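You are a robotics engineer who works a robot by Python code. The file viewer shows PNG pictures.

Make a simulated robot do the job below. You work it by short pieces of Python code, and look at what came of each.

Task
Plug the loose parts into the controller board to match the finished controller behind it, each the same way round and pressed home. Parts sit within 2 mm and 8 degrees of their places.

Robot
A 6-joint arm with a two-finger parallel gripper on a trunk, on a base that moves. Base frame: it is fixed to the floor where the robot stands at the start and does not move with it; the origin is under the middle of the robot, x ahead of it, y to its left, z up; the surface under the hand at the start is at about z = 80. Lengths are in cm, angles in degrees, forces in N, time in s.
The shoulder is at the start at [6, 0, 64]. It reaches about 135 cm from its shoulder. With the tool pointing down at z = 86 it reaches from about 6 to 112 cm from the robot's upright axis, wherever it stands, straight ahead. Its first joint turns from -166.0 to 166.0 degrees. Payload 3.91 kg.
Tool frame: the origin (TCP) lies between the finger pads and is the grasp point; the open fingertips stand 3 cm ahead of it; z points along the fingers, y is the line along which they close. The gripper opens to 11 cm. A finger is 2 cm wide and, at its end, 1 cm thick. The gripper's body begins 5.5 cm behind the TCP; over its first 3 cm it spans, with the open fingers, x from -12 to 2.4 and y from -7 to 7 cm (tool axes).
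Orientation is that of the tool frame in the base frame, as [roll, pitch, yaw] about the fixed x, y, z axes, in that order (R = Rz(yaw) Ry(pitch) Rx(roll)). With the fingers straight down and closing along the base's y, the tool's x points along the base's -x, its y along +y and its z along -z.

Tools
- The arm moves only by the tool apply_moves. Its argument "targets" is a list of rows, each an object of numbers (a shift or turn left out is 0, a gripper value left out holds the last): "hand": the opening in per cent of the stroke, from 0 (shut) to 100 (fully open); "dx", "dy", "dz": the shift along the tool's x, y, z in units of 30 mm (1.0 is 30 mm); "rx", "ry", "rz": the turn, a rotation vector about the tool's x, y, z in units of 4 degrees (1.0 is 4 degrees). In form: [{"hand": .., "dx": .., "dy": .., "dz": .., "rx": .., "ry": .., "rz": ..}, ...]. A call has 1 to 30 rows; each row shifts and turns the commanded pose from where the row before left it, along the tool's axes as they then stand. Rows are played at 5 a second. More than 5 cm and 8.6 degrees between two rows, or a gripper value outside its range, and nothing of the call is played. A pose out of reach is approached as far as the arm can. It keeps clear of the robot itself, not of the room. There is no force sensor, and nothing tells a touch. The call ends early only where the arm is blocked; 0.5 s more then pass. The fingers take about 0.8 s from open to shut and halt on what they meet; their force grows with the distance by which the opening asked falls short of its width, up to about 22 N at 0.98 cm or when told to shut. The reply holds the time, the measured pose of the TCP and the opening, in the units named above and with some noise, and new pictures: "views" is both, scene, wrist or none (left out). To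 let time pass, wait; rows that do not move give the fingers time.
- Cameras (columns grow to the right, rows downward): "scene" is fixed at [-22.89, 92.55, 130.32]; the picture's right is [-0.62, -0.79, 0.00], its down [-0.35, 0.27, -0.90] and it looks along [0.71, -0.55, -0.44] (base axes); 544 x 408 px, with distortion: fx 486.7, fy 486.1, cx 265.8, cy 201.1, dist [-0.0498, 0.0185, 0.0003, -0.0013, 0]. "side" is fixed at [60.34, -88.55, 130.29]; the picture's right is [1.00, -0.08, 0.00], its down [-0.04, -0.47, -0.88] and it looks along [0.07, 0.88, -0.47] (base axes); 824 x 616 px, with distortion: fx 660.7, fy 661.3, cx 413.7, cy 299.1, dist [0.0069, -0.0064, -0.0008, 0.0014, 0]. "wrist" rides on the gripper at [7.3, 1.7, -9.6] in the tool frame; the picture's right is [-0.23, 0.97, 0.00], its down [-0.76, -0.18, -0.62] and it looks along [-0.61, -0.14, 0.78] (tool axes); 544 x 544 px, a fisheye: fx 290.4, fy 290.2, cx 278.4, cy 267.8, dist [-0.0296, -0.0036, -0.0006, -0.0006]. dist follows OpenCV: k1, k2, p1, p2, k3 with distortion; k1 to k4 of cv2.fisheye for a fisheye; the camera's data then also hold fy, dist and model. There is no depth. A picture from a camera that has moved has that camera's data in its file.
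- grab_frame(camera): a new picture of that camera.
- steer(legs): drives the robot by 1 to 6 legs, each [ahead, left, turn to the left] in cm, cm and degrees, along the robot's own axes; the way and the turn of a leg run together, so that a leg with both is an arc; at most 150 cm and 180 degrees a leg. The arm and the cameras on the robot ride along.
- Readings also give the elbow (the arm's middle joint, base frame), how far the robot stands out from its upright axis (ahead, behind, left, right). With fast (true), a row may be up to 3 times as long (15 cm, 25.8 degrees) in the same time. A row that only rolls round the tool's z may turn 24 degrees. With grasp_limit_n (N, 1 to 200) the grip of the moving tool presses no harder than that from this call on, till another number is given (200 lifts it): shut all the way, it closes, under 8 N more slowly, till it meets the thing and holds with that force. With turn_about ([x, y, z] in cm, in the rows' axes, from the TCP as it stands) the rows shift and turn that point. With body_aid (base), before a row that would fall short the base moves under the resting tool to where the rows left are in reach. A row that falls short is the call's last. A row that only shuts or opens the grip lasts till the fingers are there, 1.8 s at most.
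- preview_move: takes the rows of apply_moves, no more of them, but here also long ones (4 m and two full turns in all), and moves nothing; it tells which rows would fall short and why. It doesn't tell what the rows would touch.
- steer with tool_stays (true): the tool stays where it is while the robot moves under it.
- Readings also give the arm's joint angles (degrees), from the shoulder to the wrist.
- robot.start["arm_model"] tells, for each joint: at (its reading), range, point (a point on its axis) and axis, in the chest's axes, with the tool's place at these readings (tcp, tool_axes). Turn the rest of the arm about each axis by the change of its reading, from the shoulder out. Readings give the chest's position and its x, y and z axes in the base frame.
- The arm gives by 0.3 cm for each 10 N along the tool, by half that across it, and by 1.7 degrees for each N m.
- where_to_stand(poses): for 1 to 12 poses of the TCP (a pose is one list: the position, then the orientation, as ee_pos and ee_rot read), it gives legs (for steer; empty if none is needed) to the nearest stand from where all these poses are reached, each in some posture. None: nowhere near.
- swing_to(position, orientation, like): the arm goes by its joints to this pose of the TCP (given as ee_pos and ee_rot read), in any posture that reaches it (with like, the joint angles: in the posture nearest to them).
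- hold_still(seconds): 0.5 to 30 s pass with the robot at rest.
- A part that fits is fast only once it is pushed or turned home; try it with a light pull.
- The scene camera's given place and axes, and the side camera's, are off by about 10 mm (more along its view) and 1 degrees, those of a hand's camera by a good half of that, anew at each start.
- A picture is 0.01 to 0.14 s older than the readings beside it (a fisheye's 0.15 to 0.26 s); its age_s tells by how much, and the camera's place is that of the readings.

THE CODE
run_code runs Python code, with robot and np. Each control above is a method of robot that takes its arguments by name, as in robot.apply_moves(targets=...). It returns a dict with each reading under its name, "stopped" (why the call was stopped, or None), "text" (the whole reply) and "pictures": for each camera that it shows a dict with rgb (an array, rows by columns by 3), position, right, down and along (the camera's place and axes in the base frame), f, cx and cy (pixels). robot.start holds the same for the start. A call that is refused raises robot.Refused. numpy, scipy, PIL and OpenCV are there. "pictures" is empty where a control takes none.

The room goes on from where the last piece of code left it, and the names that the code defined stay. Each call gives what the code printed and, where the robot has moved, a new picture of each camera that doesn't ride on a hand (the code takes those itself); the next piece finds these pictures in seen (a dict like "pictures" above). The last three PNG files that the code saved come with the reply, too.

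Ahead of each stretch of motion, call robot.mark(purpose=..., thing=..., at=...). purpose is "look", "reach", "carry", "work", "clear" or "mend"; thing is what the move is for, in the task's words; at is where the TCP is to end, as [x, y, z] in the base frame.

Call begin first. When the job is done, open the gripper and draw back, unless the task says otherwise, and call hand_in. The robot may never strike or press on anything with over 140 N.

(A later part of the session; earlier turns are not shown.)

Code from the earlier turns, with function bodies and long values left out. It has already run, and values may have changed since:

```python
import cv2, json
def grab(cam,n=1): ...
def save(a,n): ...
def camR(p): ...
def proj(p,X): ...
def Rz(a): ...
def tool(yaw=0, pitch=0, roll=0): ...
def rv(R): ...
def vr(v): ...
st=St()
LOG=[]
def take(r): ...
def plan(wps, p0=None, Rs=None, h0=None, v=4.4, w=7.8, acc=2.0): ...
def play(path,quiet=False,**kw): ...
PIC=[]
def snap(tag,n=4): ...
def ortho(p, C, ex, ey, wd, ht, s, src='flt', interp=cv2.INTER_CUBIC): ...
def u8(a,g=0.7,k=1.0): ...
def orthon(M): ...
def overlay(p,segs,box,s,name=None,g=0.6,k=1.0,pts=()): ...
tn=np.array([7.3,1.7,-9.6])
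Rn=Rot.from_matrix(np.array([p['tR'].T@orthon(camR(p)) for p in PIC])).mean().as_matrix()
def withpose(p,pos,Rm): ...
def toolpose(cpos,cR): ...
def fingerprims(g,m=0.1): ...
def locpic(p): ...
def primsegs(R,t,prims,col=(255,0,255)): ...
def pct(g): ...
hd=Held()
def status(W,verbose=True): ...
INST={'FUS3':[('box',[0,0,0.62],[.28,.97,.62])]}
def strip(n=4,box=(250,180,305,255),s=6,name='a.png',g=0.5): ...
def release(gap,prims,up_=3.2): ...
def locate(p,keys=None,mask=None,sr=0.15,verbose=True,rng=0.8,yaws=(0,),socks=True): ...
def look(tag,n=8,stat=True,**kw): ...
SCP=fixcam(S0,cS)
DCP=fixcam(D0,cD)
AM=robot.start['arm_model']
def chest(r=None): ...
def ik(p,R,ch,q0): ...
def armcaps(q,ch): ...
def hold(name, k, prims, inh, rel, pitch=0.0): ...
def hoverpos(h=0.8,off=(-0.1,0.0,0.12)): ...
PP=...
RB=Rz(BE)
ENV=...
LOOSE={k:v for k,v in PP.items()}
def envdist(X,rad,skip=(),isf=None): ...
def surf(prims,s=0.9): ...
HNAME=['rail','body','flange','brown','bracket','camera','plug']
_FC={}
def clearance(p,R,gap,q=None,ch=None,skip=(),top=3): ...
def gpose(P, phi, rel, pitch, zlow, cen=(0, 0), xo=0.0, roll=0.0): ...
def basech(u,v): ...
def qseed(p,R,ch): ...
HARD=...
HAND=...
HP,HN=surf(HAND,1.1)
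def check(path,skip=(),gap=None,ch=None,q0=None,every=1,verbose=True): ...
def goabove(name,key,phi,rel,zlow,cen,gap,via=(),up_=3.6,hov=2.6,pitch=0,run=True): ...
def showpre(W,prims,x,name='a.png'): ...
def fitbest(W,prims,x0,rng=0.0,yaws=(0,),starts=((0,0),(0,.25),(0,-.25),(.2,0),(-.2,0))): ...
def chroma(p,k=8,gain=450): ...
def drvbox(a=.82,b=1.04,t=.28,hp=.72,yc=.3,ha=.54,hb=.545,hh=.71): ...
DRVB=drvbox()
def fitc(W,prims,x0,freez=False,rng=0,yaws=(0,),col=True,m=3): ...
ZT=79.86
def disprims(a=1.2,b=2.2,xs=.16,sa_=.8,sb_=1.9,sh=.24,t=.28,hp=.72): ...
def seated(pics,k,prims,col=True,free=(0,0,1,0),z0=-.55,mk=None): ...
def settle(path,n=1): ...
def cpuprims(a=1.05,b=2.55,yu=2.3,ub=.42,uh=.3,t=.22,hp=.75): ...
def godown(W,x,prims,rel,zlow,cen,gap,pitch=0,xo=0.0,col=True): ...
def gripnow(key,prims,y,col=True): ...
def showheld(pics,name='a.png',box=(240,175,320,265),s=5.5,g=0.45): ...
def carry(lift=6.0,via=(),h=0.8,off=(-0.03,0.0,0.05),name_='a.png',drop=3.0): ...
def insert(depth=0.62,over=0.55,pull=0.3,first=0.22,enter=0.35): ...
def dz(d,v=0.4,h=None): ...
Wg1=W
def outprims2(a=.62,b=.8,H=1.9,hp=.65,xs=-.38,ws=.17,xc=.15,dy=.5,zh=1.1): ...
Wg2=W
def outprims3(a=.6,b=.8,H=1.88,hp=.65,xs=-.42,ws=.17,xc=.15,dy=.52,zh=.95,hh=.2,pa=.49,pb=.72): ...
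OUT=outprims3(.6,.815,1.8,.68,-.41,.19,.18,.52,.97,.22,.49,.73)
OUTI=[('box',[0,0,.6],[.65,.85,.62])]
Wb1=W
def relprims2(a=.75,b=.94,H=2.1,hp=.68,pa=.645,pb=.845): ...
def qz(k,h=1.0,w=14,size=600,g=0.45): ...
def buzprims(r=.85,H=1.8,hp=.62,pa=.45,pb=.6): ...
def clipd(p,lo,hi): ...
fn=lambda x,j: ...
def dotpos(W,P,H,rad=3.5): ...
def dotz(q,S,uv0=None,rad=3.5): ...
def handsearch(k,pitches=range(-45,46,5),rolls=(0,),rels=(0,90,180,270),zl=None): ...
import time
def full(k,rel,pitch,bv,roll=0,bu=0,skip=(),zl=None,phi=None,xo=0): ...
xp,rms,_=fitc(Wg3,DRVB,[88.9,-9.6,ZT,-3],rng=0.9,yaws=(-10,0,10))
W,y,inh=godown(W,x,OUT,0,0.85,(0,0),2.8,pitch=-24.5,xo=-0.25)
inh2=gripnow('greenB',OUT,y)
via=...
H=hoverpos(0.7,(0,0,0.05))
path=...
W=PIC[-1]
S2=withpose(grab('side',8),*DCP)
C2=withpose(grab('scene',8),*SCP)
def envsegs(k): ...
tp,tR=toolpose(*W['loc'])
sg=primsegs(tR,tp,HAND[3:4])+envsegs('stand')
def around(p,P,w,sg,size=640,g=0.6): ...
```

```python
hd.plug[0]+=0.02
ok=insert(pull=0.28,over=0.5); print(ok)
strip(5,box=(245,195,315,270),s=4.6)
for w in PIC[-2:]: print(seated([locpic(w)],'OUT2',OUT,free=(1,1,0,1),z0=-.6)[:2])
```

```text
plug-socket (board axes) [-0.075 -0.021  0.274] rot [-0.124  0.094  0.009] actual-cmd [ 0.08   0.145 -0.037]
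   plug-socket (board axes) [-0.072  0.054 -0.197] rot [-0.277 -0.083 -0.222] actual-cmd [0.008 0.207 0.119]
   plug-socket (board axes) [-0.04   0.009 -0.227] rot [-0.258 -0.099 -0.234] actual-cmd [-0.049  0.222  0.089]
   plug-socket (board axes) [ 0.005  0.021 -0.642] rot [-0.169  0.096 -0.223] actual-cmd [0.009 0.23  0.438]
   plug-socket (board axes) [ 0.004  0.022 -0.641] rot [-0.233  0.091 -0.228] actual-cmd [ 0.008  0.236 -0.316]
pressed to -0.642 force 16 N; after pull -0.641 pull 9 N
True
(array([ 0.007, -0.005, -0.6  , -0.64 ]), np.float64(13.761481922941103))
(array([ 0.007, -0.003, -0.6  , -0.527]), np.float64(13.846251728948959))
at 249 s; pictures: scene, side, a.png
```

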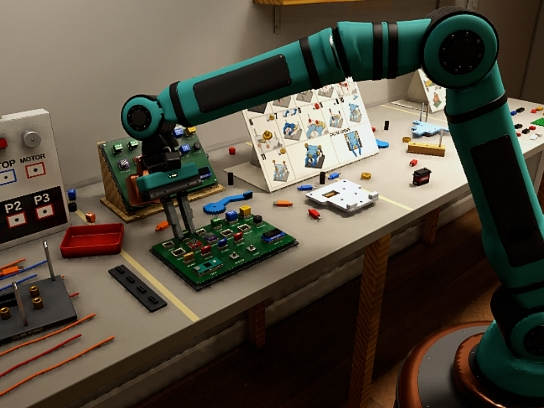

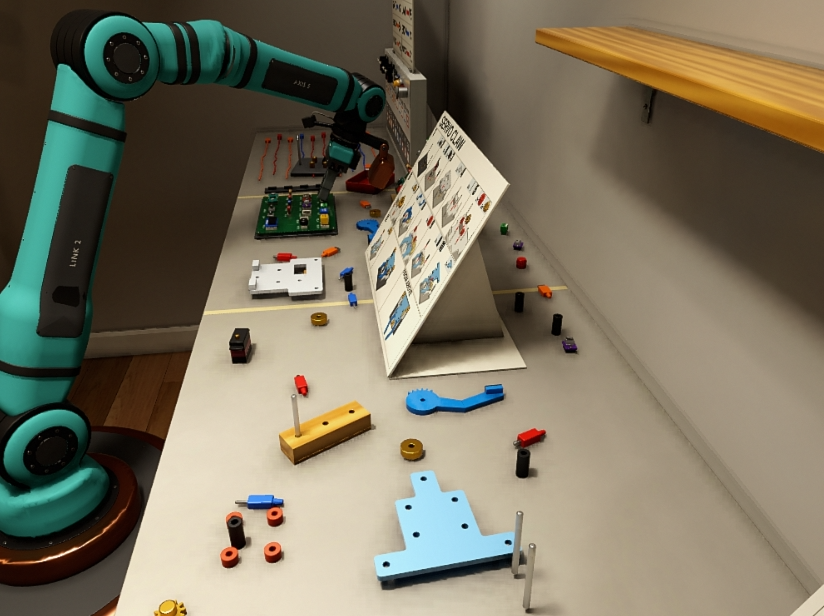

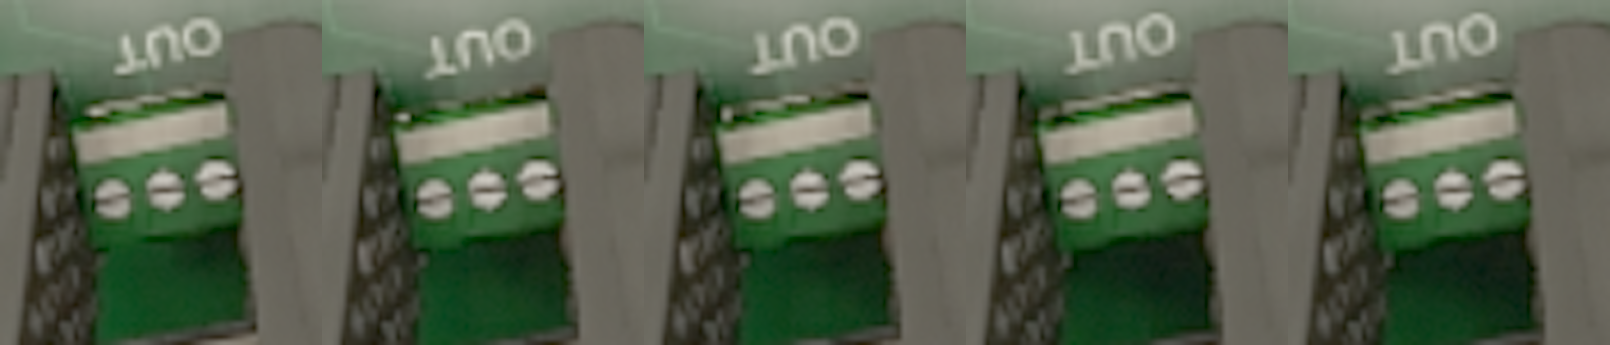

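```python
HARD['purpleB']=(xp[:2].copy(),xp[3],1.07,(0,.3),2.0); LOOSE['purpleB']=PP['purpleB']=tuple(xp[:2])
def bestbase(k,cands,bvs,skip=(),bu=0,n=8,zl=None):
    out=[]
    for (rel,pitch,roll) in cands:
        for bv in bvs:
            c,q,e=full(k,rel,pitch,bv,roll,bu,skip+('table',),zl=zl)
            rg=np.array(AM['range'])
            if e<0.1 and ((q>=rg[:,0]-1e-6)&(q<=rg[:,1]+1e-6)).all(): out.append((c[0][0],rel,(HARD[k][1]-rel+180)%360-180,pitch,roll,bv,c[:3],np.round(q)))
    out.sort(key=lambda r:-r[0]); return out
t0=time.time()
o=handsearch('redknob',pitches=range(-35,51,5),rels=range(0,360,15),zl=0.3); o=[r for r in o if r[0]>1.0]; print(len(o))
ob=bestbase('redknob',[(r[1],r[3],r[4]) for r in o],(45,75),zl=0.3)
for r in ob[:25]: print(r)
print(time.time()-t0)
```

```text
84
(1.6, 75, -75, 30, 0, 75, [(1.6, 'fore', 'sign'), (2.3, 'fore', 'stand'), (2.5, 'rail', 'wall')], array([ 31.,  38.,   0.,  64., -25.,  59.,  56.]))
(1.2, 90, -90, 25, 0, 75, [(1.2, 'wrist', 'wall'), (1.6, 'fore', 'sign'), (3.1, 'fore', 'stand')], array([ 31.,  42.,   0.,  56., -23.,  71.,  68.]))
(1.2, 90, -90, 30, 0, 75, [(1.2, 'wrist', 'wall'), (2.1, 'fore', 'stand'), (3.1, 'fore', 'sign')], array([ 30.,  41.,   0.,  59., -29.,  68.,  71.]))
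(0.9, 90, -90, 35, 0, 75, [(0.9, 'fore', 'stand'), (1.2, 'wrist', 'wall'), (3.1, 'camera', 'greenC')], array([ 29.,  40.,   0.,  61., -34.,  66.,  75.]))
(0.8, 75, -75, 35, 0, 75, [(0.8, 'wrist', 'stand'), (2.7, 'rail', 'wall'), (3.0, 'fore', 'sign')], array([ 30.,  37.,   0.,  67., -31.,  55.,  61.]))
(0.7, 90, -90, 35, 0, 45, [(0.7, 'fore', 'sign'), (1.4, 'body', 'wall'), (2.2, 'fore', 'stand')], array([ 11.,  29.,   0.,  80., -37.,  70.,  95.]))
(0.6, 60, -60, 35, 0, 75, [(0.6, 'fore', 'sign'), (0.8, 'wrist', 'stand'), (2.1, 'brown', 'wall')], array([ 32.,  34.,   0.,  71., -24.,  46.,  44.]))
(0.6, 90, -90, 40, 0, 45, [(0.6, 'fore', 'stand'), (1.4, 'body', 'wall'), (1.9, 'camera', 'greenC')], array([ 10.,  29.,   0.,  81., -43.,  70.,  98.]))
(0.3, 75, -75, 25, 0, 75, [(0.3, 'fore', 'sign'), (2.4, 'rail', 'wall'), (3.4, 'fore', 'stand')], array([ 32.,  39.,   0.,  61., -20.,  64.,  53.]))
(-0.0, 75, -75, 35, 0, 45, [(-0.0, 'fore', 'sign'), (0.3, 'wrist', 'stand'), (2.7, 'rail', 'wall')], array([ 12.,  26.,   0.,  86., -38.,  59.,  83.]))
(0.0, 90, -90, 20, 0, 75, [(0.0, 'fore', 'sign'), (1.2, 'wrist', 'wall'), (3.8, 'fore', 'stand')], array([ 32.,  43.,   0.,  53., -18.,  74.,  65.]))
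(0.0, 270, 90, -20, 0, 75, [(0.0, 'fore', 'sign'), (1.2, 'wrist', 'wall'), (1.9, 'brown', 'greenC')], array([  32.,   43.,    0.,   53.,  -18.,   74., -115.]))
(-0.3, 90, -90, 40, 0, 75, [(-0.3, 'fore', 'stand'), (1.3, 'wrist', 'wall'), (1.9, 'camera', 'greenC')], array([ 28.,  40.,   0.,  64., -40.,  64.,  79.]))
(-0.4, 60, -60, 30, 0, 75, [(-0.4, 'fore', 'sign'), (1.6, 'brown', 'wall'), (2.6, 'camera', 'stand')], array([ 32.,  36.,   0.,  68., -19.,  52.,  39.]))
(-0.8, 90, -90, 30, 0, 45, [(-0.8, 'fore', 'sign'), (1.5, 'body', 'wall'), (3.7, 'fore', 'stand')], array([ 12.,  29.,   0.,  79., -32.,  70.,  91.]))
(-1.1, 75, -75, 20, 0, 75, [(-1.1, 'fore', 'sign'), (2.2, 'rail', 'wall'), (4.3, 'fore', 'stand')], array([ 33.,  41.,   0.,  57., -15.,  68.,  49.]))
(-1.1, 255, 105, -20, 0, 75, [(-1.1, 'fore', 'sign'), (1.8, 'brown', 'greenC'), (2.2, 'rail', 'wall')], array([  33.,   41.,    0.,   57.,  -15.,   68., -131.]))
(-1.5, 60, -60, 25, 0, 75, [(-1.5, 'fore', 'sign'), (1.1, 'brown', 'wall'), (3.4, 'camera', 'stand')], array([ 33.,  38.,   0.,  64., -15.,  57.,  36.]))
(-1.5, 75, -75, 30, 0, 45, [(-1.5, 'fore', 'sign'), (2.3, 'wrist', 'stand'), (2.5, 'rail', 'wall')], array([ 13.,  26.,   0.,  84., -31.,  61.,  78.]))
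(-1.5, 90, -90, 15, 0, 75, [(-1.5, 'fore', 'sign'), (1.2, 'wrist', 'wall'), (4.1, 'upper', 'board')], array([ 33.,  45.,   0.,  50., -13.,  78.,  62.]))
(-1.5, 240, 120, -25, 0, 75, [(-1.5, 'fore', 'sign'), (1.5, 'brown', 'stand'), (2.6, 'brown', 'signfoot')], array([  33.,   38.,    0.,   64.,  -15.,   57., -144.]))
(-1.5, 270, 90, -15, 0, 75, [(-1.5, 'fore', 'sign'), (1.2, 'wrist', 'wall'), (3.0, 'brown', 'greenC')], array([  33.,   45.,    0.,   50.,  -13.,   78., -118.]))
(-1.6, 60, -60, 35, 0, 45, [(-1.6, 'fore', 'sign'), (0.6, 'wrist', 'stand'), (2.1, 'brown', 'wall')], array([ 13.,  23.,   0.,  90., -36.,  49.,  69.]))
(-2.3, 75, -75, 15, 0, 75, [(-2.3, 'fore', 'sign'), (2.0, 'rail', 'wall'), (4.8, 'finger', 'purpleC')], array([ 33.,  43.,   0.,  53., -11.,  73.,  47.]))
(-2.3, 255, 105, -15, 0, 75, [(-2.3, 'fore', 'sign'), (2.0, 'rail', 'wall'), (2.9, 'brown', 'greenC')], array([  33.,   43.,    0.,   53.,  -11.,   73., -133.]))
8.957366466522217
at 249 s; pictures: none, as the robot has not moved
```

```python
t0=time.time()
c=[(-y%360,p,r) for y in (90,95,100,105,110,120) for p in (-24,-27,-30,-33) for r in (0,)]
for bv in (60,75,90):
    ob=bestbase('redknob',c,(bv,),skip=('greenC','purpleC'),zl=0.45)
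    for r in ob[:4]: print(r)
print('greenC')
for bv in (30,45,60,75):
    ob=bestbase('greenC',[(270,p,r) for p in range(-35,1,5) for r in (0,)]+[(90,p,0) for p in range(20,46,5)],(bv,))
    for r in ob[:3]: print(r)
print('purpleC')
for bv in (30,45,60,75):
    ob=bestbase('purpleC',[(270,p,r) for p in range(-35,1,5) for r in (0,)]+[(90,p,0) for p in range(20,46,5)]+[(0,p,0) for p in (-20,-15,-10)],(bv,),skip=('greenC',))
    for r in ob[:3]: print(r)
print(time.time()-t0)
```

```text
(1.5, 270, 90, -33, 0, 60, [(1.5, 'body', 'wall'), (2.2, 'fore', 'sign'), (2.3, 'fore', 'stand')], array([ 21.,  33.,   0.,  73., -34.,  67., -96.]))
(1.3, 265, 95, -33, 0, 60, [(1.3, 'brown', 'stand'), (1.9, 'fore', 'sign'), (2.0, 'brown', 'standbase')], array([  21.,   32.,    0.,   74.,  -34.,   64., -101.]))
(1.2, 270, 90, -30, 0, 60, [(1.2, 'fore', 'sign'), (1.5, 'body', 'wall'), (2.9, 'brown', 'stand')], array([ 22.,  34.,   0.,  72., -31.,  68., -99.]))
(1.0, 265, 95, -30, 0, 60, [(1.0, 'fore', 'sign'), (1.4, 'brown', 'stand'), (2.0, 'rail', 'wall')], array([  22.,   33.,    0.,   73.,  -30.,   65., -103.]))
(1.6, 265, 95, -27, 0, 75, [(1.6, 'brown', 'stand'), (1.7, 'fore', 'sign'), (2.0, 'rail', 'wall')], array([  31.,   41.,    0.,   59.,  -25.,   67., -116.]))
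(1.4, 265, 95, -30, 0, 75, [(1.4, 'brown', 'stand'), (2.0, 'rail', 'wall'), (2.4, 'brown', 'standbase')], array([  30.,   40.,    0.,   61.,  -28.,   65., -114.]))
(1.3, 265, 95, -33, 0, 75, [(1.3, 'brown', 'stand'), (2.0, 'brown', 'standbase'), (2.0, 'rail', 'wall')], array([  30.,   39.,    0.,   62.,  -31.,   63., -111.]))
(1.3, 260, 100, -27, 0, 75, [(1.3, 'brown', 'stand'), (1.3, 'fore', 'sign'), (2.2, 'rail', 'wall')], array([  31.,   40.,    0.,   60.,  -23.,   64., -121.]))
(1.3, 250, 110, -27, 0, 90, [(1.3, 'fore', 'stand'), (1.6, 'fore', 'sign'), (2.7, 'rail', 'wall')], array([  39.,   50.,    0.,   41.,  -16.,   67., -142.]))
(1.1, 255, 105, -24, 0, 90, [(1.1, 'fore', 'stand'), (1.5, 'upper', 'board'), (1.6, 'fore', 'sign')], array([  39.,   53.,    0.,   35.,  -16.,   73., -139.]))
(1.1, 255, 105, -27, 0, 90, [(1.1, 'fore', 'stand'), (2.3, 'fore', 'sign'), (2.4, 'rail', 'wall')], array([  38.,   51.,    0.,   39.,  -18.,   69., -137.]))
(1.0, 250, 110, -24, 0, 90, [(1.0, 'fore', 'sign'), (1.5, 'fore', 'stand'), (2.3, 'upper', 'board')], array([  39.,   52.,    0.,   37.,  -14.,   71., -144.]))
greenC
(-0.3, 270, -113, 0, 0, 30, [(-0.3, 'camera', 'wall'), (0.6, 'fore', 'sign'), (1.0, 'body', 'stand')], array([ -0.,  27.,   0.,  80.,   0.,  74., 116.]))
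(-0.9, 270, -113, -5, 0, 30, [(-0.9, 'fore', 'sign'), (0.1, 'camera', 'wall'), (0.9, 'rail', 'stand')], array([  1.,  26.,   0.,  81.,   5.,  71., 114.]))
(-2.5, 270, -113, -10, 0, 30, [(-2.5, 'fore', 'sign'), (0.6, 'camera', 'wall'), (0.9, 'rail', 'stand')], array([  2.,  25.,   0.,  82.,  10.,  69., 111.]))
(0.1, 270, -113, -5, 0, 45, [(0.1, 'camera', 'wall'), (0.9, 'rail', 'stand'), (1.0, 'fore', 'sign')], array([ 11.,  27.,   0.,  78.,   5.,  73., 104.]))
(-0.3, 270, -113, 0, 0, 45, [(-0.3, 'camera', 'wall'), (1.0, 'body', 'stand'), (2.7, 'fore', 'sign')], array([ 10.,  28.,   0.,  78.,  -0.,  75., 106.]))
(-0.7, 270, -113, -10, 0, 45, [(-0.7, 'fore', 'sign'), (0.6, 'camera', 'wall'), (0.9, 'rail', 'stand')], array([ 12.,  27.,   0.,  79.,  10.,  72., 101.]))
(0.6, 270, -113, -10, 0, 60, [(0.6, 'camera', 'wall'), (0.9, 'fore', 'sign'), (0.9, 'rail', 'stand')], array([22., 31.,  0., 72., 10., 76., 92.]))
(0.1, 270, -113, -5, 0, 60, [(0.1, 'camera', 'wall'), (0.9, 'rail', 'stand'), (2.6, 'fore', 'sign')], array([20., 32.,  0., 72.,  5., 76., 94.]))
(-0.3, 270, -113, 0, 0, 60, [(-0.3, 'camera', 'wall'), (1.0, 'body', 'stand'), (3.3, 'finger', 'standbase')], array([19., 32.,  0., 71., -0., 77., 97.]))
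(0.6, 270, -113, -10, 0, 75, [(0.6, 'camera', 'wall'), (0.9, 'rail', 'stand'), (2.2, 'fore', 'sign')], array([30., 39.,  0., 59., 10., 83., 84.]))
(0.5, 270, -113, -15, 0, 75, [(0.5, 'fore', 'sign'), (0.9, 'body', 'stand'), (1.1, 'camera', 'wall')], array([31., 39.,  0., 59., 15., 83., 83.]))
(0.1, 270, -113, -5, 0, 75, [(0.1, 'camera', 'wall'), (0.9, 'rail', 'stand'), (3.3, 'finger', 'standbase')], array([29., 39.,  0., 59.,  5., 82., 86.]))
purpleC
(-3.3, 270, -113, 0, 0, 30, [(-3.3, 'fore', 'sign'), (-1.0, 'camera', 'wall'), (5.3, 'brown', 'gusL')], array([  5.,  28.,   0.,  78.,   0.,  75., 111.]))
(-3.5, 270, -113, -5, 0, 30, [(-3.5, 'fore', 'sign'), (-0.6, 'camera', 'wall'), (4.8, 'fore', 'gusL')], array([  6.,  27.,   0.,  79.,   5.,  73., 108.]))
(-3.5, 0, 157, -20, 0, 30, [(-3.5, 'fore', 'sign'), (-0.2, 'brown', 'stand'), (1.7, 'camera', 'wall')], array([   3.,   21.,    0.,   90.,  -10.,   52., -152.]))
(-2.3, 0, 157, -20, 0, 45, [(-2.3, 'fore', 'sign'), (-0.2, 'brown', 'stand'), (1.7, 'camera', 'wall')], array([  13.,   23.,    0.,   87.,   -5.,   51., -165.]))
(-2.6, 0, 157, -15, 0, 45, [(-2.6, 'fore', 'sign'), (0.2, 'brown', 'stand'), (0.6, 'camera', 'wall')], array([  14.,   24.,    0.,   84.,   -4.,   58., -166.]))
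(-2.8, 0, 157, -10, 0, 45, [(-2.8, 'fore', 'sign'), (-0.5, 'camera', 'wall'), (0.6, 'brown', 'stand')], array([  14.,   26.,    0.,   80.,   -2.,   64., -167.]))
(-1.6, 270, -113, 0, 0, 60, [(-1.6, 'fore', 'sign'), (-1.0, 'camera', 'wall'), (5.3, 'brown', 'gusL')], array([24., 36.,  0., 65., -0., 80., 92.]))
(-3.3, 270, -113, -5, 0, 60, [(-3.3, 'fore', 'sign'), (-0.6, 'camera', 'wall'), (5.0, 'brown', 'gusL')], array([25., 36.,  0., 65.,  5., 80., 90.]))
(-4.7, 270, -113, -10, 0, 60, [(-4.7, 'fore', 'sign'), (-0.1, 'camera', 'wall'), (4.8, 'brown', 'gusL')], array([26., 36.,  0., 65., 10., 80., 88.]))
(-1.0, 270, -113, 0, 0, 75, [(-1.0, 'camera', 'wall'), (0.2, 'fore', 'sign'), (3.8, 'upper', 'board')], array([31., 45.,  0., 48., -0., 87., 84.]))
(-1.5, 270, -113, -5, 0, 75, [(-1.5, 'fore', 'sign'), (-0.6, 'camera', 'wall'), (3.8, 'upper', 'board')], array([33., 45.,  0., 48.,  5., 88., 83.]))
(-3.2, 270, -113, -10, 0, 75, [(-3.2, 'fore', 'sign'), (-0.1, 'camera', 'wall'), (3.8, 'upper', 'board')], array([34., 46.,  0., 47., 10., 89., 82.]))
4.201829671859741
at 249 s; pictures: none, as the robot has not moved
```

```python
from scipy.optimize import minimize
RG=np.array(AM['range'])
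def evalg(k,rel,pitch,roll,bv,bu=0,skip=(),zl=None,top=4):
    P,ph,zlow,cen,gap=HARD[k]; G,R=gpose(P,ph,rel,pitch,zl or zlow,cen,0,roll); ch=basech(bu,bv)
    q,e=ik(G,R,ch,qseed(G,R,ch)); c=clearance(G,R,gap,q,ch,skip=(k,)+tuple(skip),top=top)
    pen=e+np.clip(RG[:,0]-q,0,None).sum()*.1+np.clip(q-RG[:,1],0,None).sum()*.1
    return c,q,pen
def rawclear(p,R,gap,q,ch,skip):
    g=round(gap,1)
    if g not in _FC: _FC[g]=surf(fingerprims(g,0)[:4],0.9)[0]
    X=np.vstack([HP,_FC[g]])@R.T+p; rad=np.zeros(len(X)); isf=np.r_[np.zeros(len(HP),bool),np.ones(len(_FC[g]),bool)]
    for k,(a,b,r) in armcaps(q,ch).items():
        n=int(np.linalg.norm(b-a)/1.5)+2; X=np.vstack([X,np.linspace(a,b,n)]); rad=np.r_[rad,np.full(n,r)]; isf=np.r_[isf,np.zeros(n,bool)]
    return np.array([d.min() for d in envdist(X,rad,skip,isf).values()])
def optg(k,rel0,p0,dy,dr,bv0=70,skip=(),zl=None,fixb=False,n=110,r0=0):
    P,ph,zlow,cen,gap=HARD[k]; qs=[None]
    def un(z): return rel0+np.clip(z[0],-dy,dy),np.clip(z[1],-48,48),np.clip(z[2],-dr,dr),(bv0 if fixb else np.clip(z[3],20,100))
    def f(z):
        rel,pitch,roll,bv=un(z); G,R=gpose(P,ph,rel,pitch,zl or zlow,cen,0,roll); ch=basech(0,bv)
        q,e=ik(G,R,ch,qseed(G,R,ch) if qs[0] is None else qs[0]); qs[0]=q
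        d=rawclear(G,R,gap,q,ch,(k,)+tuple(skip)); return 0.25*np.log(np.exp(-d/0.25).sum())+e+0.003*(abs(z[0])+abs(z[2]))
    z0=np.array([0,p0,r0,bv0],float); S=np.vstack([z0]+[z0+np.eye(4)[i]*s for i,s in enumerate([max(dy*.6,.1),8,max(dr*.6,.1),10])])
    r=minimize(f,z0,method='Nelder-Mead',options=dict(initial_simplex=S,maxfev=n)); a=un(r.x); c,q,pen=evalg(k,*a,skip=skip,zl=zl)
    print(k,'rel %.0f yaw %.0f pitch %.0f roll %.0f bv %.0f'%(a[0],(ph-a[0]+180)%360-180,a[1],a[2],a[3]),c,np.round(q),'PEN' if pen>.1 else ''); return a
t0=time.time()
for dy,dr in ((0,8),(10,10),(20,20)):
    print(dy,dr)
    for rel,p0 in ((270,-10),(90,20),(0,-20),(180,35)):
        optg('greenC',rel,p0,dy,dr,n=80)
print(time.time()-t0)
```

```text
0 8
greenC rel 270 yaw -113 pitch -15 roll 0 bv 85 [(0.9, 'rail', 'stand'), (1.1, 'camera', 'wall'), (1.4, 'fore', 'sign'), (1.8, 'upper', 'table')] [36. 47.  0. 45. 15. 91. 80.] 
greenC rel 90 yaw 67 pitch 17 roll 3 bv 90 [(0.0, 'brown', 'wall'), (0.2, 'body', 'stand'), (0.8, 'upper', 'table'), (1.0, 'fore', 'sign')] [  39.   50.    0.   40.   17.   91. -102.] 
greenC rel 0 yaw 157 pitch 9 roll 7 bv 40 [(-2.8, 'brown', 'stand'), (-2.8, 'camera', 'wall'), (-1.1, 'fore', 'sign'), (3.1, 'finger', 'purpleC')] [   9.   30.    0.   75.   10.   82. -164.] 
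greenC rel 180 yaw -23 pitch 14 roll -1 bv 94 [(-4.1, 'camera', 'stand'), (-3.5, 'brown', 'wall'), (3.6, 'upper', 'table'), (3.9, 'finger', 'purpleC')] [ 37.  44.   0.  50.   3.  72. -12.] 
10 10
greenC rel 266 yaw -109 pitch -15 roll 1 bv 82 [(1.2, 'rail', 'stand'), (1.2, 'rail', 'wall'), (1.5, 'fore', 'sign'), (2.2, 'upper', 'table')] [35. 46.  0. 47. 14. 92. 77.] 
greenC rel 80 yaw 77 pitch 15 roll 0 bv 81 [(0.8, 'brown', 'wall'), (0.9, 'rail', 'stand'), (1.1, 'fore', 'sign'), (2.5, 'upper', 'table')] [  34.   45.    0.   48.   15.   91. -109.] 
greenC rel 7 yaw 150 pitch 12 roll 10 bv 50 [(-2.4, 'brown', 'stand'), (-2.1, 'camera', 'wall'), (-1.3, 'fore', 'sign'), (3.0, 'finger', 'purpleC')] [  16.   32.    0.   71.   13.   86. -164.] 
greenC rel 180 yaw -23 pitch 39 roll 1 bv 70 [(-5.4, 'camera', 'stand'), (1.1, 'brown', 'wall'), (3.5, 'finger', 'standbase'), (4.0, 'finger', 'purpleC')] [24. 22.  0. 92. -5. 27.  6.] 
20 20
greenC rel 265 yaw -108 pitch -14 roll 1 bv 83 [(1.1, 'rail', 'wall'), (1.2, 'rail', 'stand'), (1.6, 'fore', 'sign'), (1.9, 'upper', 'table')] [35. 47.  0. 46. 14. 92. 76.] 
greenC rel 70 yaw 87 pitch 15 roll 2 bv 82 [(1.3, 'rail', 'stand'), (1.3, 'rail', 'wall'), (1.5, 'fore', 'sign'), (1.9, 'upper', 'table')] [  34.   46.    0.   46.   14.   93. -118.] 
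greenC rel -20 yaw 177 pitch -12 roll 18 bv 91 [(-0.2, 'brown', 'stand'), (-0.1, 'fore', 'sign'), (0.1, 'camera', 'wall'), (0.5, 'upper', 'table')] [ 40.  51.   0.  39.  21.  91. 144.] 
greenC rel 200 yaw -43 pitch 31 roll 15 bv 83 [(-1.9, 'body', 'stand'), (-1.9, 'brown', 'wall'), (3.5, 'finger', 'standbase'), (4.7, 'finger', 'purpleC')] [ 26.  33.   0.  73. -31.  53.  38.] 
19.964728116989136
at 249 s; pictures: none, as the robot has not moved
```

```python
for dy,dr in ((0,8),(10,10),(20,20)):
    print(dy,dr)
    for rel,p0 in ((270,-5),(90,5),(0,-20),(180,35)):
        optg('purpleC',rel,p0,dy,dr,n=80,skip=('greenC',))
```

```text
0 8
purpleC rel 270 yaw -113 pitch -0 roll -8 bv 84 [(0.5, 'camera', 'wall'), (0.8, 'fore', 'sign'), (1.3, 'upper', 'table'), (3.5, 'upper', 'board')] [36. 48.  0. 43.  2. 82. 80.] 
purpleC rel 90 yaw 67 pitch 5 roll 8 bv 87 [(-1.0, 'brown', 'wall'), (-0.6, 'fore', 'sign'), (-0.2, 'upper', 'table'), (1.6, 'upper', 'board')] [  38.   51.    0.   36.    7.   86. -102.] 
purpleC rel 0 yaw 157 pitch -15 roll 1 bv 90 [(0.4, 'brown', 'stand'), (0.5, 'fore', 'sign'), (0.6, 'camera', 'wall'), (1.0, 'upper', 'table')] [ 39.  50.   0.  40.   4.  76. 166.] 
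purpleC rel 180 yaw -23 pitch 37 roll 2 bv 100 [(-0.6, 'camera', 'stand'), (-0.5, 'wrist', 'sign'), (-0.1, 'brown', 'wall'), (3.8, 'upper', 'table')] [ 44.  47.   0.  49.  12.  49. -23.] 
10 10
purpleC rel 260 yaw -103 pitch 5 roll -10 bv 84 [(1.2, 'rail', 'wall'), (1.7, 'fore', 'sign'), (2.4, 'upper', 'table'), (3.9, 'fore', 'stand')] [36. 46.  0. 47. -1. 76. 70.] 
purpleC rel 80 yaw 77 pitch -3 roll 10 bv 84 [(0.6, 'brown', 'wall'), (1.1, 'fore', 'sign'), (2.3, 'upper', 'table'), (3.8, 'brown', 'stand')] [  36.   46.    0.   46.    1.   77. -110.] 
purpleC rel -10 yaw 167 pitch -20 roll -4 bv 92 [(1.1, 'camera', 'wall'), (1.1, 'wrist', 'sign'), (1.2, 'brown', 'stand'), (2.3, 'upper', 'table')] [ 40.  48.   0.  44.   4.  68. 156.] 
purpleC rel 170 yaw -13 pitch 39 roll 9 bv 93 [(-0.2, 'body', 'stand'), (0.0, 'brown', 'wall'), (-0.0, 'wrist', 'sign'), (3.8, 'camera', 'standbase')] [ 41.  40.   0.  63.  11.  39. -28.] 
20 20
purpleC rel 261 yaw -104 pitch 11 roll -20 bv 87 [(2.4, 'rail', 'wall'), (2.5, 'flange', 'stand'), (2.5, 'wrist', 'sign'), (4.7, 'upper', 'table')] [36. 42.  0. 55. -4. 60. 70.] 
purpleC rel 79 yaw 78 pitch -14 roll 20 bv 92 [(1.9, 'brown', 'stand'), (2.0, 'brown', 'wall'), (2.9, 'wrist', 'sign'), (3.4, 'upper', 'table')] [  38.   45.    0.   50.   -5.   61. -115.] 
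purpleC rel -18 yaw 175 pitch -22 roll -12 bv 86 [(1.3, 'brown', 'stand'), (1.3, 'camera', 'wall'), (1.4, 'wrist', 'sign'), (2.8, 'brown', 'standbase')] [ 36.  39.   0.  60.  -1.  56. 155.] 
purpleC rel 173 yaw -16 pitch 38 roll 7 bv 78 [(-0.2, 'wrist', 'stand'), (-0.1, 'brown', 'wall'), (-0.1, 'wrist', 'sign'), (4.0, 'camera', 'standbase')] [ 33.  30.   0.  79.   3.  33. -14.]
at 249 s; pictures: none, as the robot has not moved
```

```python
t0=time.time()
for dy,dr in ((0,7),(20,20)):
    for rel,p0 in ((90,-20),(270,20)):
        optg('orange',rel,p0,dy,dr,n=80,r0=(5 if rel==90 else -5))
for rel,p0 in ((180,0),(0,0),(170,-10),(200,0)):
    optg('blackknob',rel,p0,30,6,n=80,skip=('orange',),zl=0.45)
for dy,dr in ((0,7),(20,20)):
    for rel,p0 in ((0,0),(180,0),(270,-10)):
        optg('blueB',rel,p0,dy,dr,n=70,skip=('orange','blackknob'))
print(time.time()-t0)
```

```text
orange rel 90 yaw -158 pitch -13 roll -7 bv 85 [(0.8, 'rail', 'stand'), (1.0, 'camera', 'panel'), (1.3, 'finger', 'tray'), (1.3, 'wrist', 'panelknobs')] [ 18.  11.   0. 103.   3.  52. 142.] 
orange rel 270 yaw 22 pitch 9 roll 1 bv 66 [(-0.0, 'wrist', 'panel'), (0.1, 'rail', 'stand'), (1.4, 'brown', 'panelgus'), (1.7, 'finger', 'tray')] [  4.  10.   0. 104.   3.  58. -24.] 
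orange rel 97 yaw -165 pitch -19 roll -8 bv 77 [(1.2, 'finger', 'panel'), (1.4, 'finger', 'tray'), (1.4, 'rail', 'stand'), (1.9, 'wrist', 'panelknobs')] [ 12.   7.   0. 108.   0.  45. 157.] 
orange rel 290 yaw 2 pitch 20 roll -0 bv 87 [(0.9, 'rail', 'stand'), (1.0, 'brown', 'panel'), (2.0, 'finger', 'tray'), (2.2, 'finger', 'standbase')] [ 21.  10.   0. 104.  10.  47. -26.] 
blackknob rel 173 yaw -173 pitch 7 roll 6 bv 48 [(0.6, 'body', 'stand'), (1.1, 'brown', 'panel'), (1.3, 'camera', 'wall'), (2.2, 'rail', 'panelgus')] [ -10.   25.    0.   83.    7.   79. -176.] PEN
blackknob rel -0 yaw 0 pitch -1 roll -6 bv 60 [(0.4, 'wrist', 'panel'), (0.6, 'brown', 'wall'), (0.7, 'body', 'stand'), (2.3, 'rail', 'panelgus')] [-1. 21.  0. 89.  6. 71.  1.] 
blackknob rel 172 yaw -172 pitch 8 roll 6 bv 44 [(0.6, 'body', 'stand'), (1.2, 'camera', 'wall'), (1.3, 'brown', 'panel'), (2.1, 'rail', 'panelgus')] [ -12.   26.    0.   82.    7.   80. -175.] PEN
blackknob rel 172 yaw -172 pitch 8 roll 6 bv 45 [(0.6, 'body', 'stand'), (1.2, 'brown', 'panel'), (1.2, 'camera', 'wall'), (2.2, 'rail', 'panelgus')] [ -12.   26.    0.   82.    7.   80. -174.] PEN
blueB rel 0 yaw 76 pitch 17 roll -5 bv 56 [(0.3, 'brown', 'wall'), (0.3, 'camera', 'stand'), (4.0, 'brown', 'panelgus'), (4.2, 'finger', 'standbase')] [  1.  27.   0.  80.  18.  74. -80.] 
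blueB rel 180 yaw -104 pitch -10 roll 7 bv 65 [(-0.2, 'brown', 'stand'), (-0.0, 'body', 'wall'), (4.0, 'fore', 'panel'), (4.2, 'finger', 'standbase')] [ 5. 28.  0. 77. 11. 80. 99.] 
blueB rel 270 yaw 166 pitch -6 roll 7 bv 58 [(-0.6, 'brown', 'panel'), (-0.3, 'camera', 'wall'), (0.0, 'body', 'stand'), (3.7, 'brown', 'panelgus')] [  -1.   23.    0.   85.    5.   64. -164.] 
blueB rel -10 yaw 86 pitch 9 roll -0 bv 68 [(1.2, 'rail', 'wall'), (1.4, 'brown', 'panelgus'), (1.4, 'camera', 'stand'), (2.7, 'fore', 'panel')] [  7.  27.   0.  80.   9.  74. -92.] 
blueB rel 165 yaw -89 pitch -6 roll -2 bv 69 [(1.4, 'brown', 'stand'), (1.7, 'rail', 'wall'), (1.9, 'fore', 'panel'), (3.9, 'finger', 'standbase')] [ 7. 26.  0. 81.  7. 72. 84.] 
blueB rel 265 yaw 171 pitch -7 roll 17 bv 69 [(0.0, 'body', 'stand'), (-0.0, 'camera', 'wall'), (1.7, 'brown', 'panel'), (3.9, 'finger', 'standbase')] [   9.   23.    0.   86.   18.   64. -185.] PEN
18.688089847564697
at 249 s; pictures: none, as the robot has not moved
```

```python
print([(i,p['tag'],np.round(p['position']).tolist()) for i,p in enumerate(PIC) if p['tag'] in('pre','ref2','ref','ref1') or i<8])
def floorview(p): return u8(ortho(p,[0,0,0],[0,-1,0],[-1,0,0],320,200,2.5),0.5)
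ims=[floorview(p) for p in (Wg1,Wb1,PIC[-1],Wg2)]
save(np.vstack([np.hstack(ims[:2]),np.hstack(ims[2:])]),'a.png')
C2=withpose(grab('scene',8),*SCP); save(floorview(C2),'b.png')
```

```text
[(0, 'start', [52.0, -4.0, 115.0]), (1, 'ref', [55.0, 46.0, 100.0]), (2, 'ref2', [55.0, 46.0, 100.0]), (3, 'board1', [44.0, 49.0, 105.0]), (4, 'board2', [44.0, 61.0, 100.0]), (5, 'fuse_pre', [43.0, 69.0, 97.0]), (6, 'fuse_at', [43.0, 71.0, 94.0]), (7, 'fuse_gripped', [43.0, 71.0, 94.0]), (49, 'pre', [37.0, 3.0, 96.0]), (58, 'pre', [58.0, -1.0, 96.0]), (70, 'pre', [58.0, -9.0, 96.0]), (89, 'pre', [39.0, -6.0, 96.0]), (98, 'pre', [46.0, -23.0, 96.0]), (107, 'pre', [62.0, -47.0, 96.0]), (116, 'pre', [73.0, -21.0, 96.0]), (128, 'pre', [94.0, -26.0, 98.0])]
at 249 s; pictures: a.png, b.png
```

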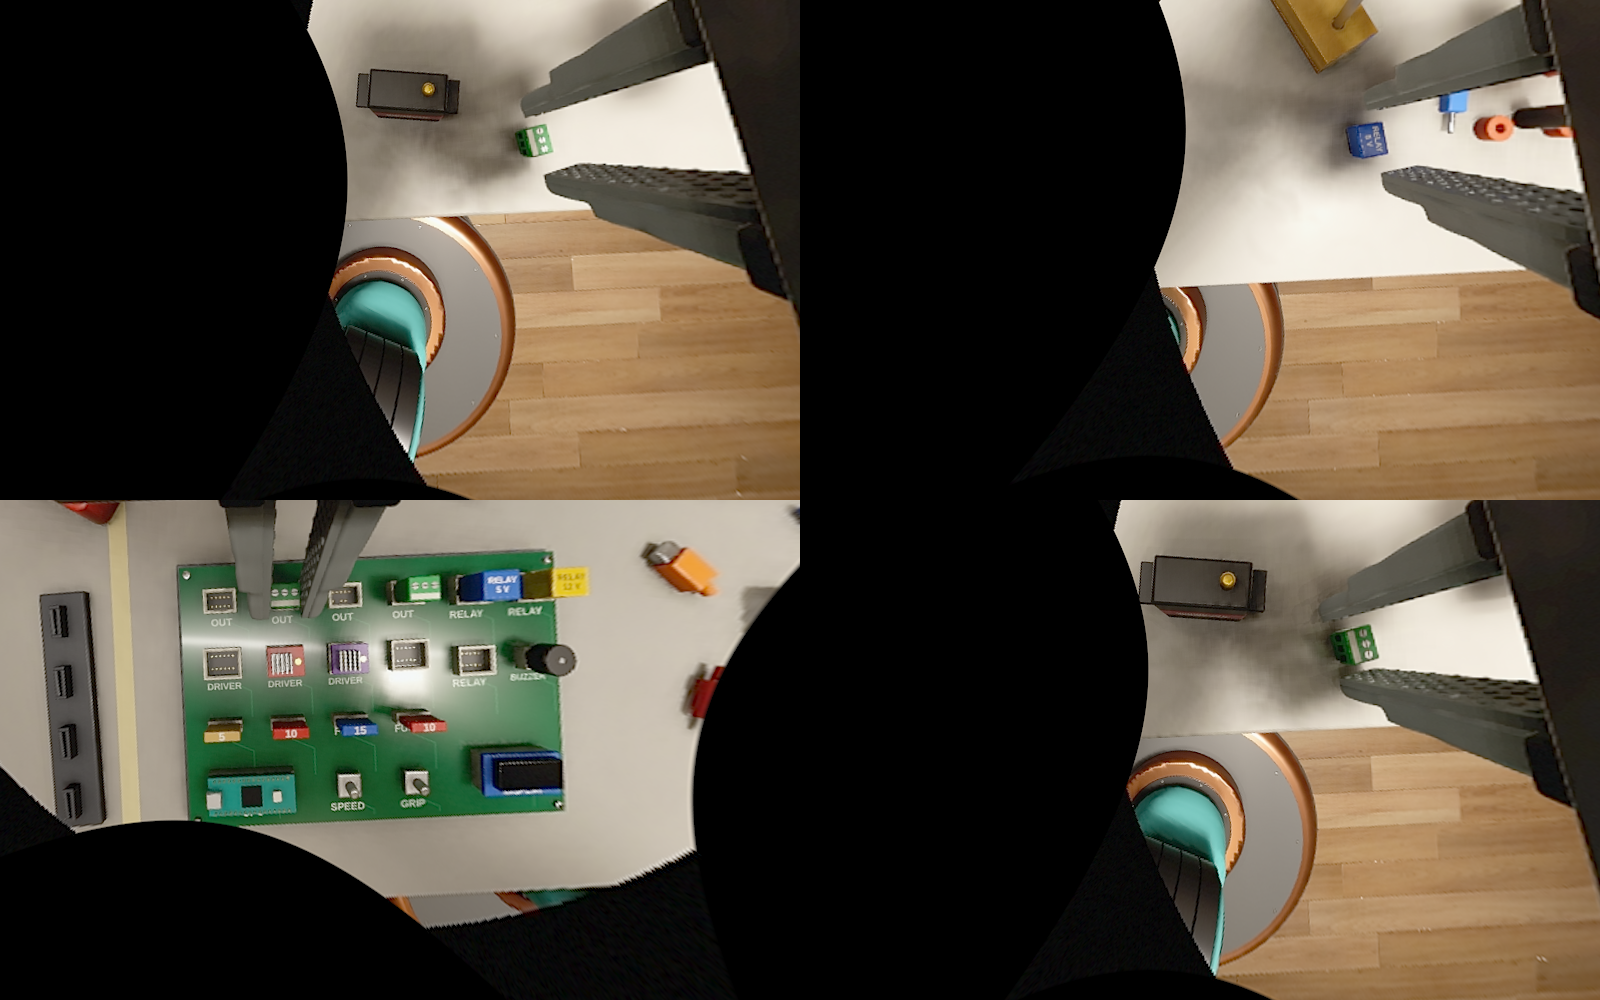

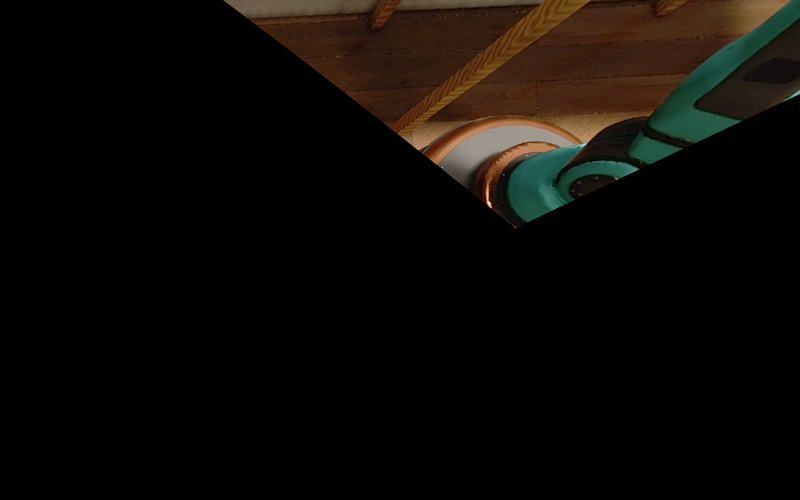

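```python
def avgpose(n=6):
    ps=[]; Rs=[]
    for i in range(n):
        p=robot.grab_frame(camera='wrist')['pictures']['wrist']; R2=orthon(camR(p))@Rn.T; ps.append(np.array(p['position'])-R2@tn); Rs.append(R2)
    R=Rs[0]@vr(np.mean([rv(Rs[0].T@r) for r in Rs],0)); return np.mean(ps,0),R
def drive(dx,dy,turn=0):
    # dx,dy in the floor's frame
    p0,R0_=avgpose(3); dp=R0_.T@(st.cp-p0); dR=R0_.T@st.cR
    h=st.last['robot x, y, heading'][2]; d=Rz(-h)@[dx,dy,0]
    r=robot.steer(legs=[[float(d[0]),float(d[1]),float(turn)]])
    for l in LOG: l['contact']=True
    p1,R1=avgpose(3); st.cp=p1+R1@dp; st.cR=R1@dR; take(r)
    print(r['stopped'],r['time_s'],r['robot x, y, heading'],st.p,st.p-st.cp,r['chest position']); return r
release(2.6,OUTI)
Gp,Rp=gpose(HARD['purpleB'][0],HARD['purpleB'][1],90,-26,1.1,(0,.3),-0.25)
path=plan([dict(p=st.cp+[-0.6,0,3.6],v=2.0),dict(p=[49,46,93],R=tool(-25,-25),r=.6),dict(p=[50,20,96],R=Rp,h=pct(2.1))])
c,qe=check(path,every=2); assert c>0.6
robot.mark(purpose='reach',thing='purple driver',at=Gp.tolist())
play(path)
r=drive(2.1,-42)
```

```text
rows 16 clear [(1.2, 0, 'brown', 'stand'), (4.3, 0, 'brown', 'tray'), (7.2, 8, 'brown', 'sign'), (9.3, 4, 'brown', 'board')] q end [-14. -13.   0. 117.  27.  71.  97.] q6 min 71.0 
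t 253.7 p [50.12 19.94 96.46] err [ 0.12 -0.06  0.46] rot err [ 0.009  0.449 -0.008] gap 2.12 q [-14.0, -13.3, 0.0, 116.3, 26.5, 72.0, 98.0]
None 256.4 [1.84, -41.94, -0.7] [ 52.15 -22.88  96.26] [ 0.095 -0.373  0.391] [7.88, -42.13, 64.02]
at 256 s; pictures: scene, side
```

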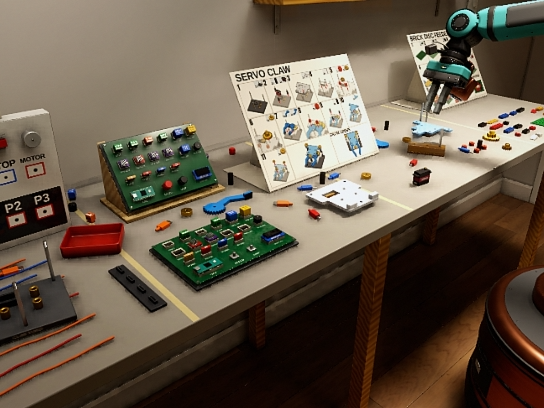

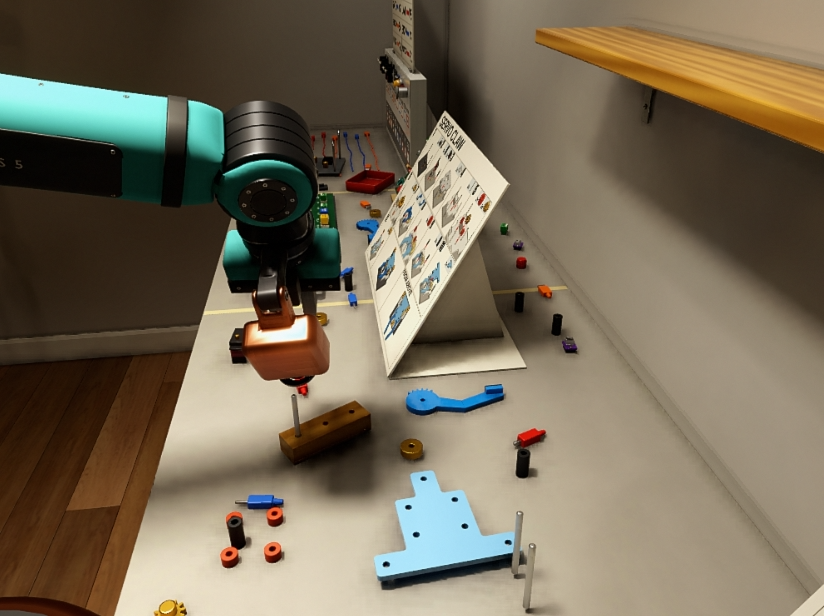

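```python
def capsegs(p,q,ch,caps=None):
    out=[]
    for k,(a,b,r) in (caps or armcaps(q,ch)).items():
        d=(b-a)/np.linalg.norm(b-a)
        for c in (a,b):
            v=c-p['position']; v/=np.linalg.norm(v); e1=np.cross(v,[0,0,1]); e1/=np.linalg.norm(e1); e2=np.cross(v,e1); t=np.linspace(0,2*np.pi,17); P=c+r*(np.outer(np.cos(t),e1)+np.outer(np.sin(t),e2))
            out+=[(P[i],P[i+1],(255,255,0)) for i in range(16)]
        n=np.cross(d,(a+b)/2-p['position']); n/=np.linalg.norm(n); out+=[(a+s*r*n,b+s*r*n,(255,255,0)) for s in(1,-1)]
    return out
S3=withpose(grab('side',8),*DCP); tp,tR=avgpose(6); print(tp-st.cp,rv(tR@st.cR.T))
caps=armcaps(np.array(st.last['joint angles']),chest()); caps.pop('upper')
save(overlay(S3,capsegs(S3,None,None,caps)+primsegs(tR,tp,HAND)+envsegs('sign'),(0,60,560,420),2.6,g=0.55),'a.png')
SIDES={'right':(S3,tp,tR,np.array(st.last['joint angles']),chest())}
```

```text
[ 0.068 -0.035  0.375] [-0.002  0.44   0.064]
at 256 s; pictures: a.png
```

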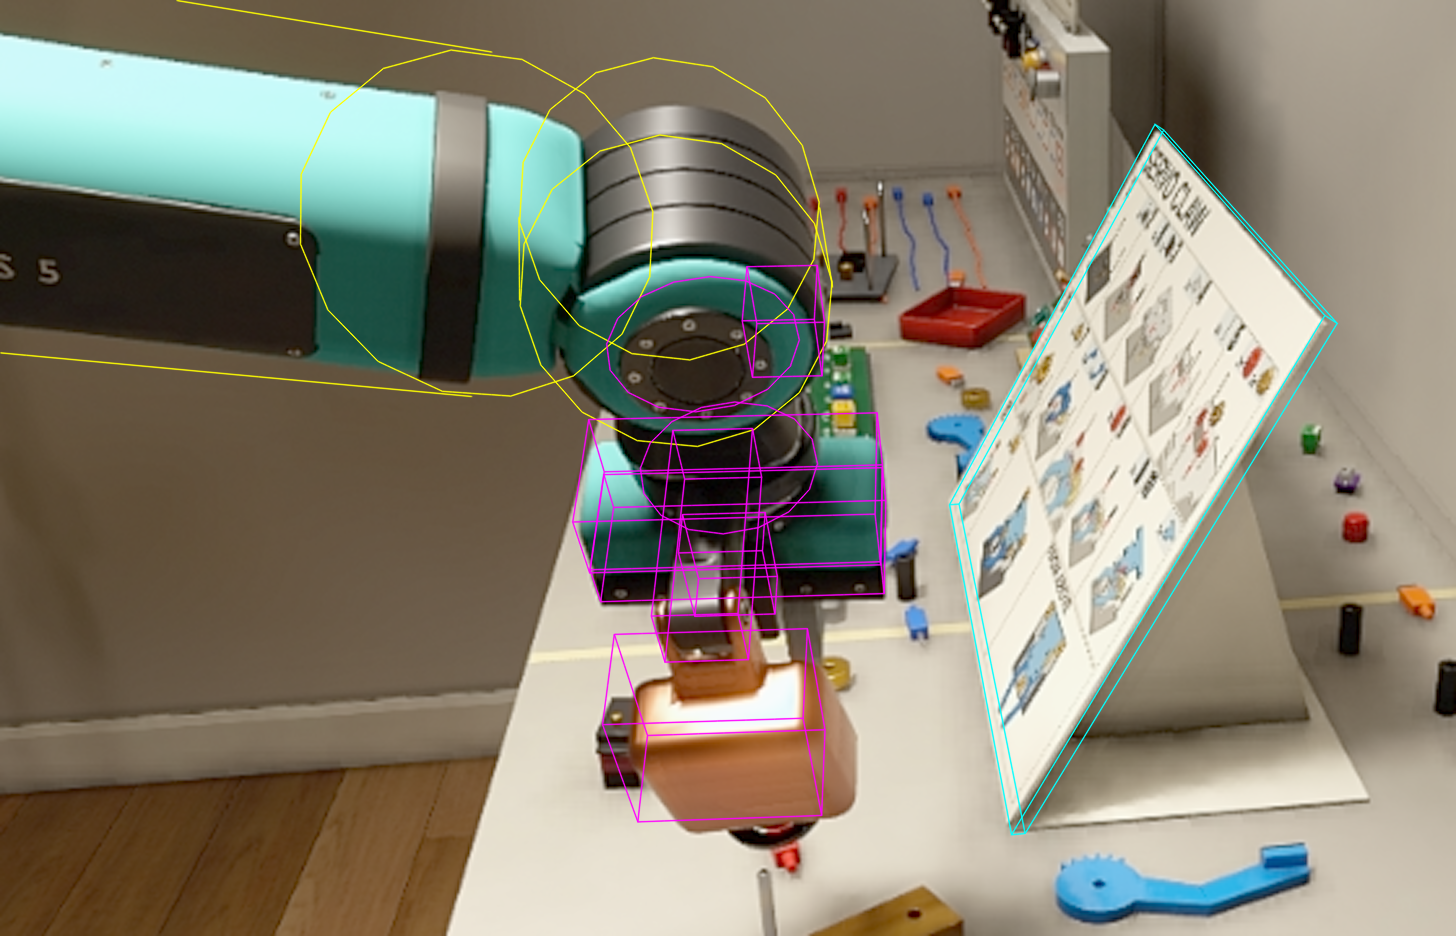

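```python
HAND[3]=('box',[-10.0,0.5,-7.7],[1.9,3.9,3.4])
print(HNAME, HP.shape)
def rehand():
    global HP,HN
    HP,HN=surf(HAND,0.9)
rehand()
path=plan([dict(p=[70,-24,94],r=.6),dict(p=[86.5,-20,91],r=.6),dict(p=Gp+[0,-1,4.8],R=Rp,r=.5),dict(p=Gp+[0,0,2.4],v=1.6)])
c,qe=check(path,skip=('purpleB',)); assert c>1.2
robot.mark(purpose='reach',thing='purple driver',at=Gp.tolist())
play(path); W=snap('pre',10); Wp1=W
x,rms,_=fitc(W,DRVB,[*HARD['purpleB'][0],ZT,-1.1],rng=0.8,yaws=(-8,0,8)); print(x,rms); showpre(W,DRVB,x)
S4=withpose(grab('side',8),*DCP); tp,tR=avgpose(6); SIDES['purpleB']=(S4,tp,tR,np.array(st.last['joint angles']),chest())
```

```text
['rail', 'body', 'flange', 'brown', 'bracket', 'camera', 'plug'] (870, 3)
rows 14 clear [(2.5, 13, 'fore', 'sign'), (2.8, 13, 'finger', 'spacer1'), (3.2, 11, 'rail', 'wall'), (3.7, 6, 'camera', 'sign')] q end [-17.  26.   0.  79.  27.  69.  98.] q6 min 69.0 
t 260.3 p [ 88.95 -10.05  86.51] err [-0.082 -0.073  0.015] rot err [0.01  0.539 0.236] gap 2.12 q [-16.6, 25.8, 0.0, 79.4, 26.9, 69.1, 98.6]
[88.913 -9.185 79.86  -1.557] 14.796967522698749
at 260 s; pictures: scene, side, a.png
```

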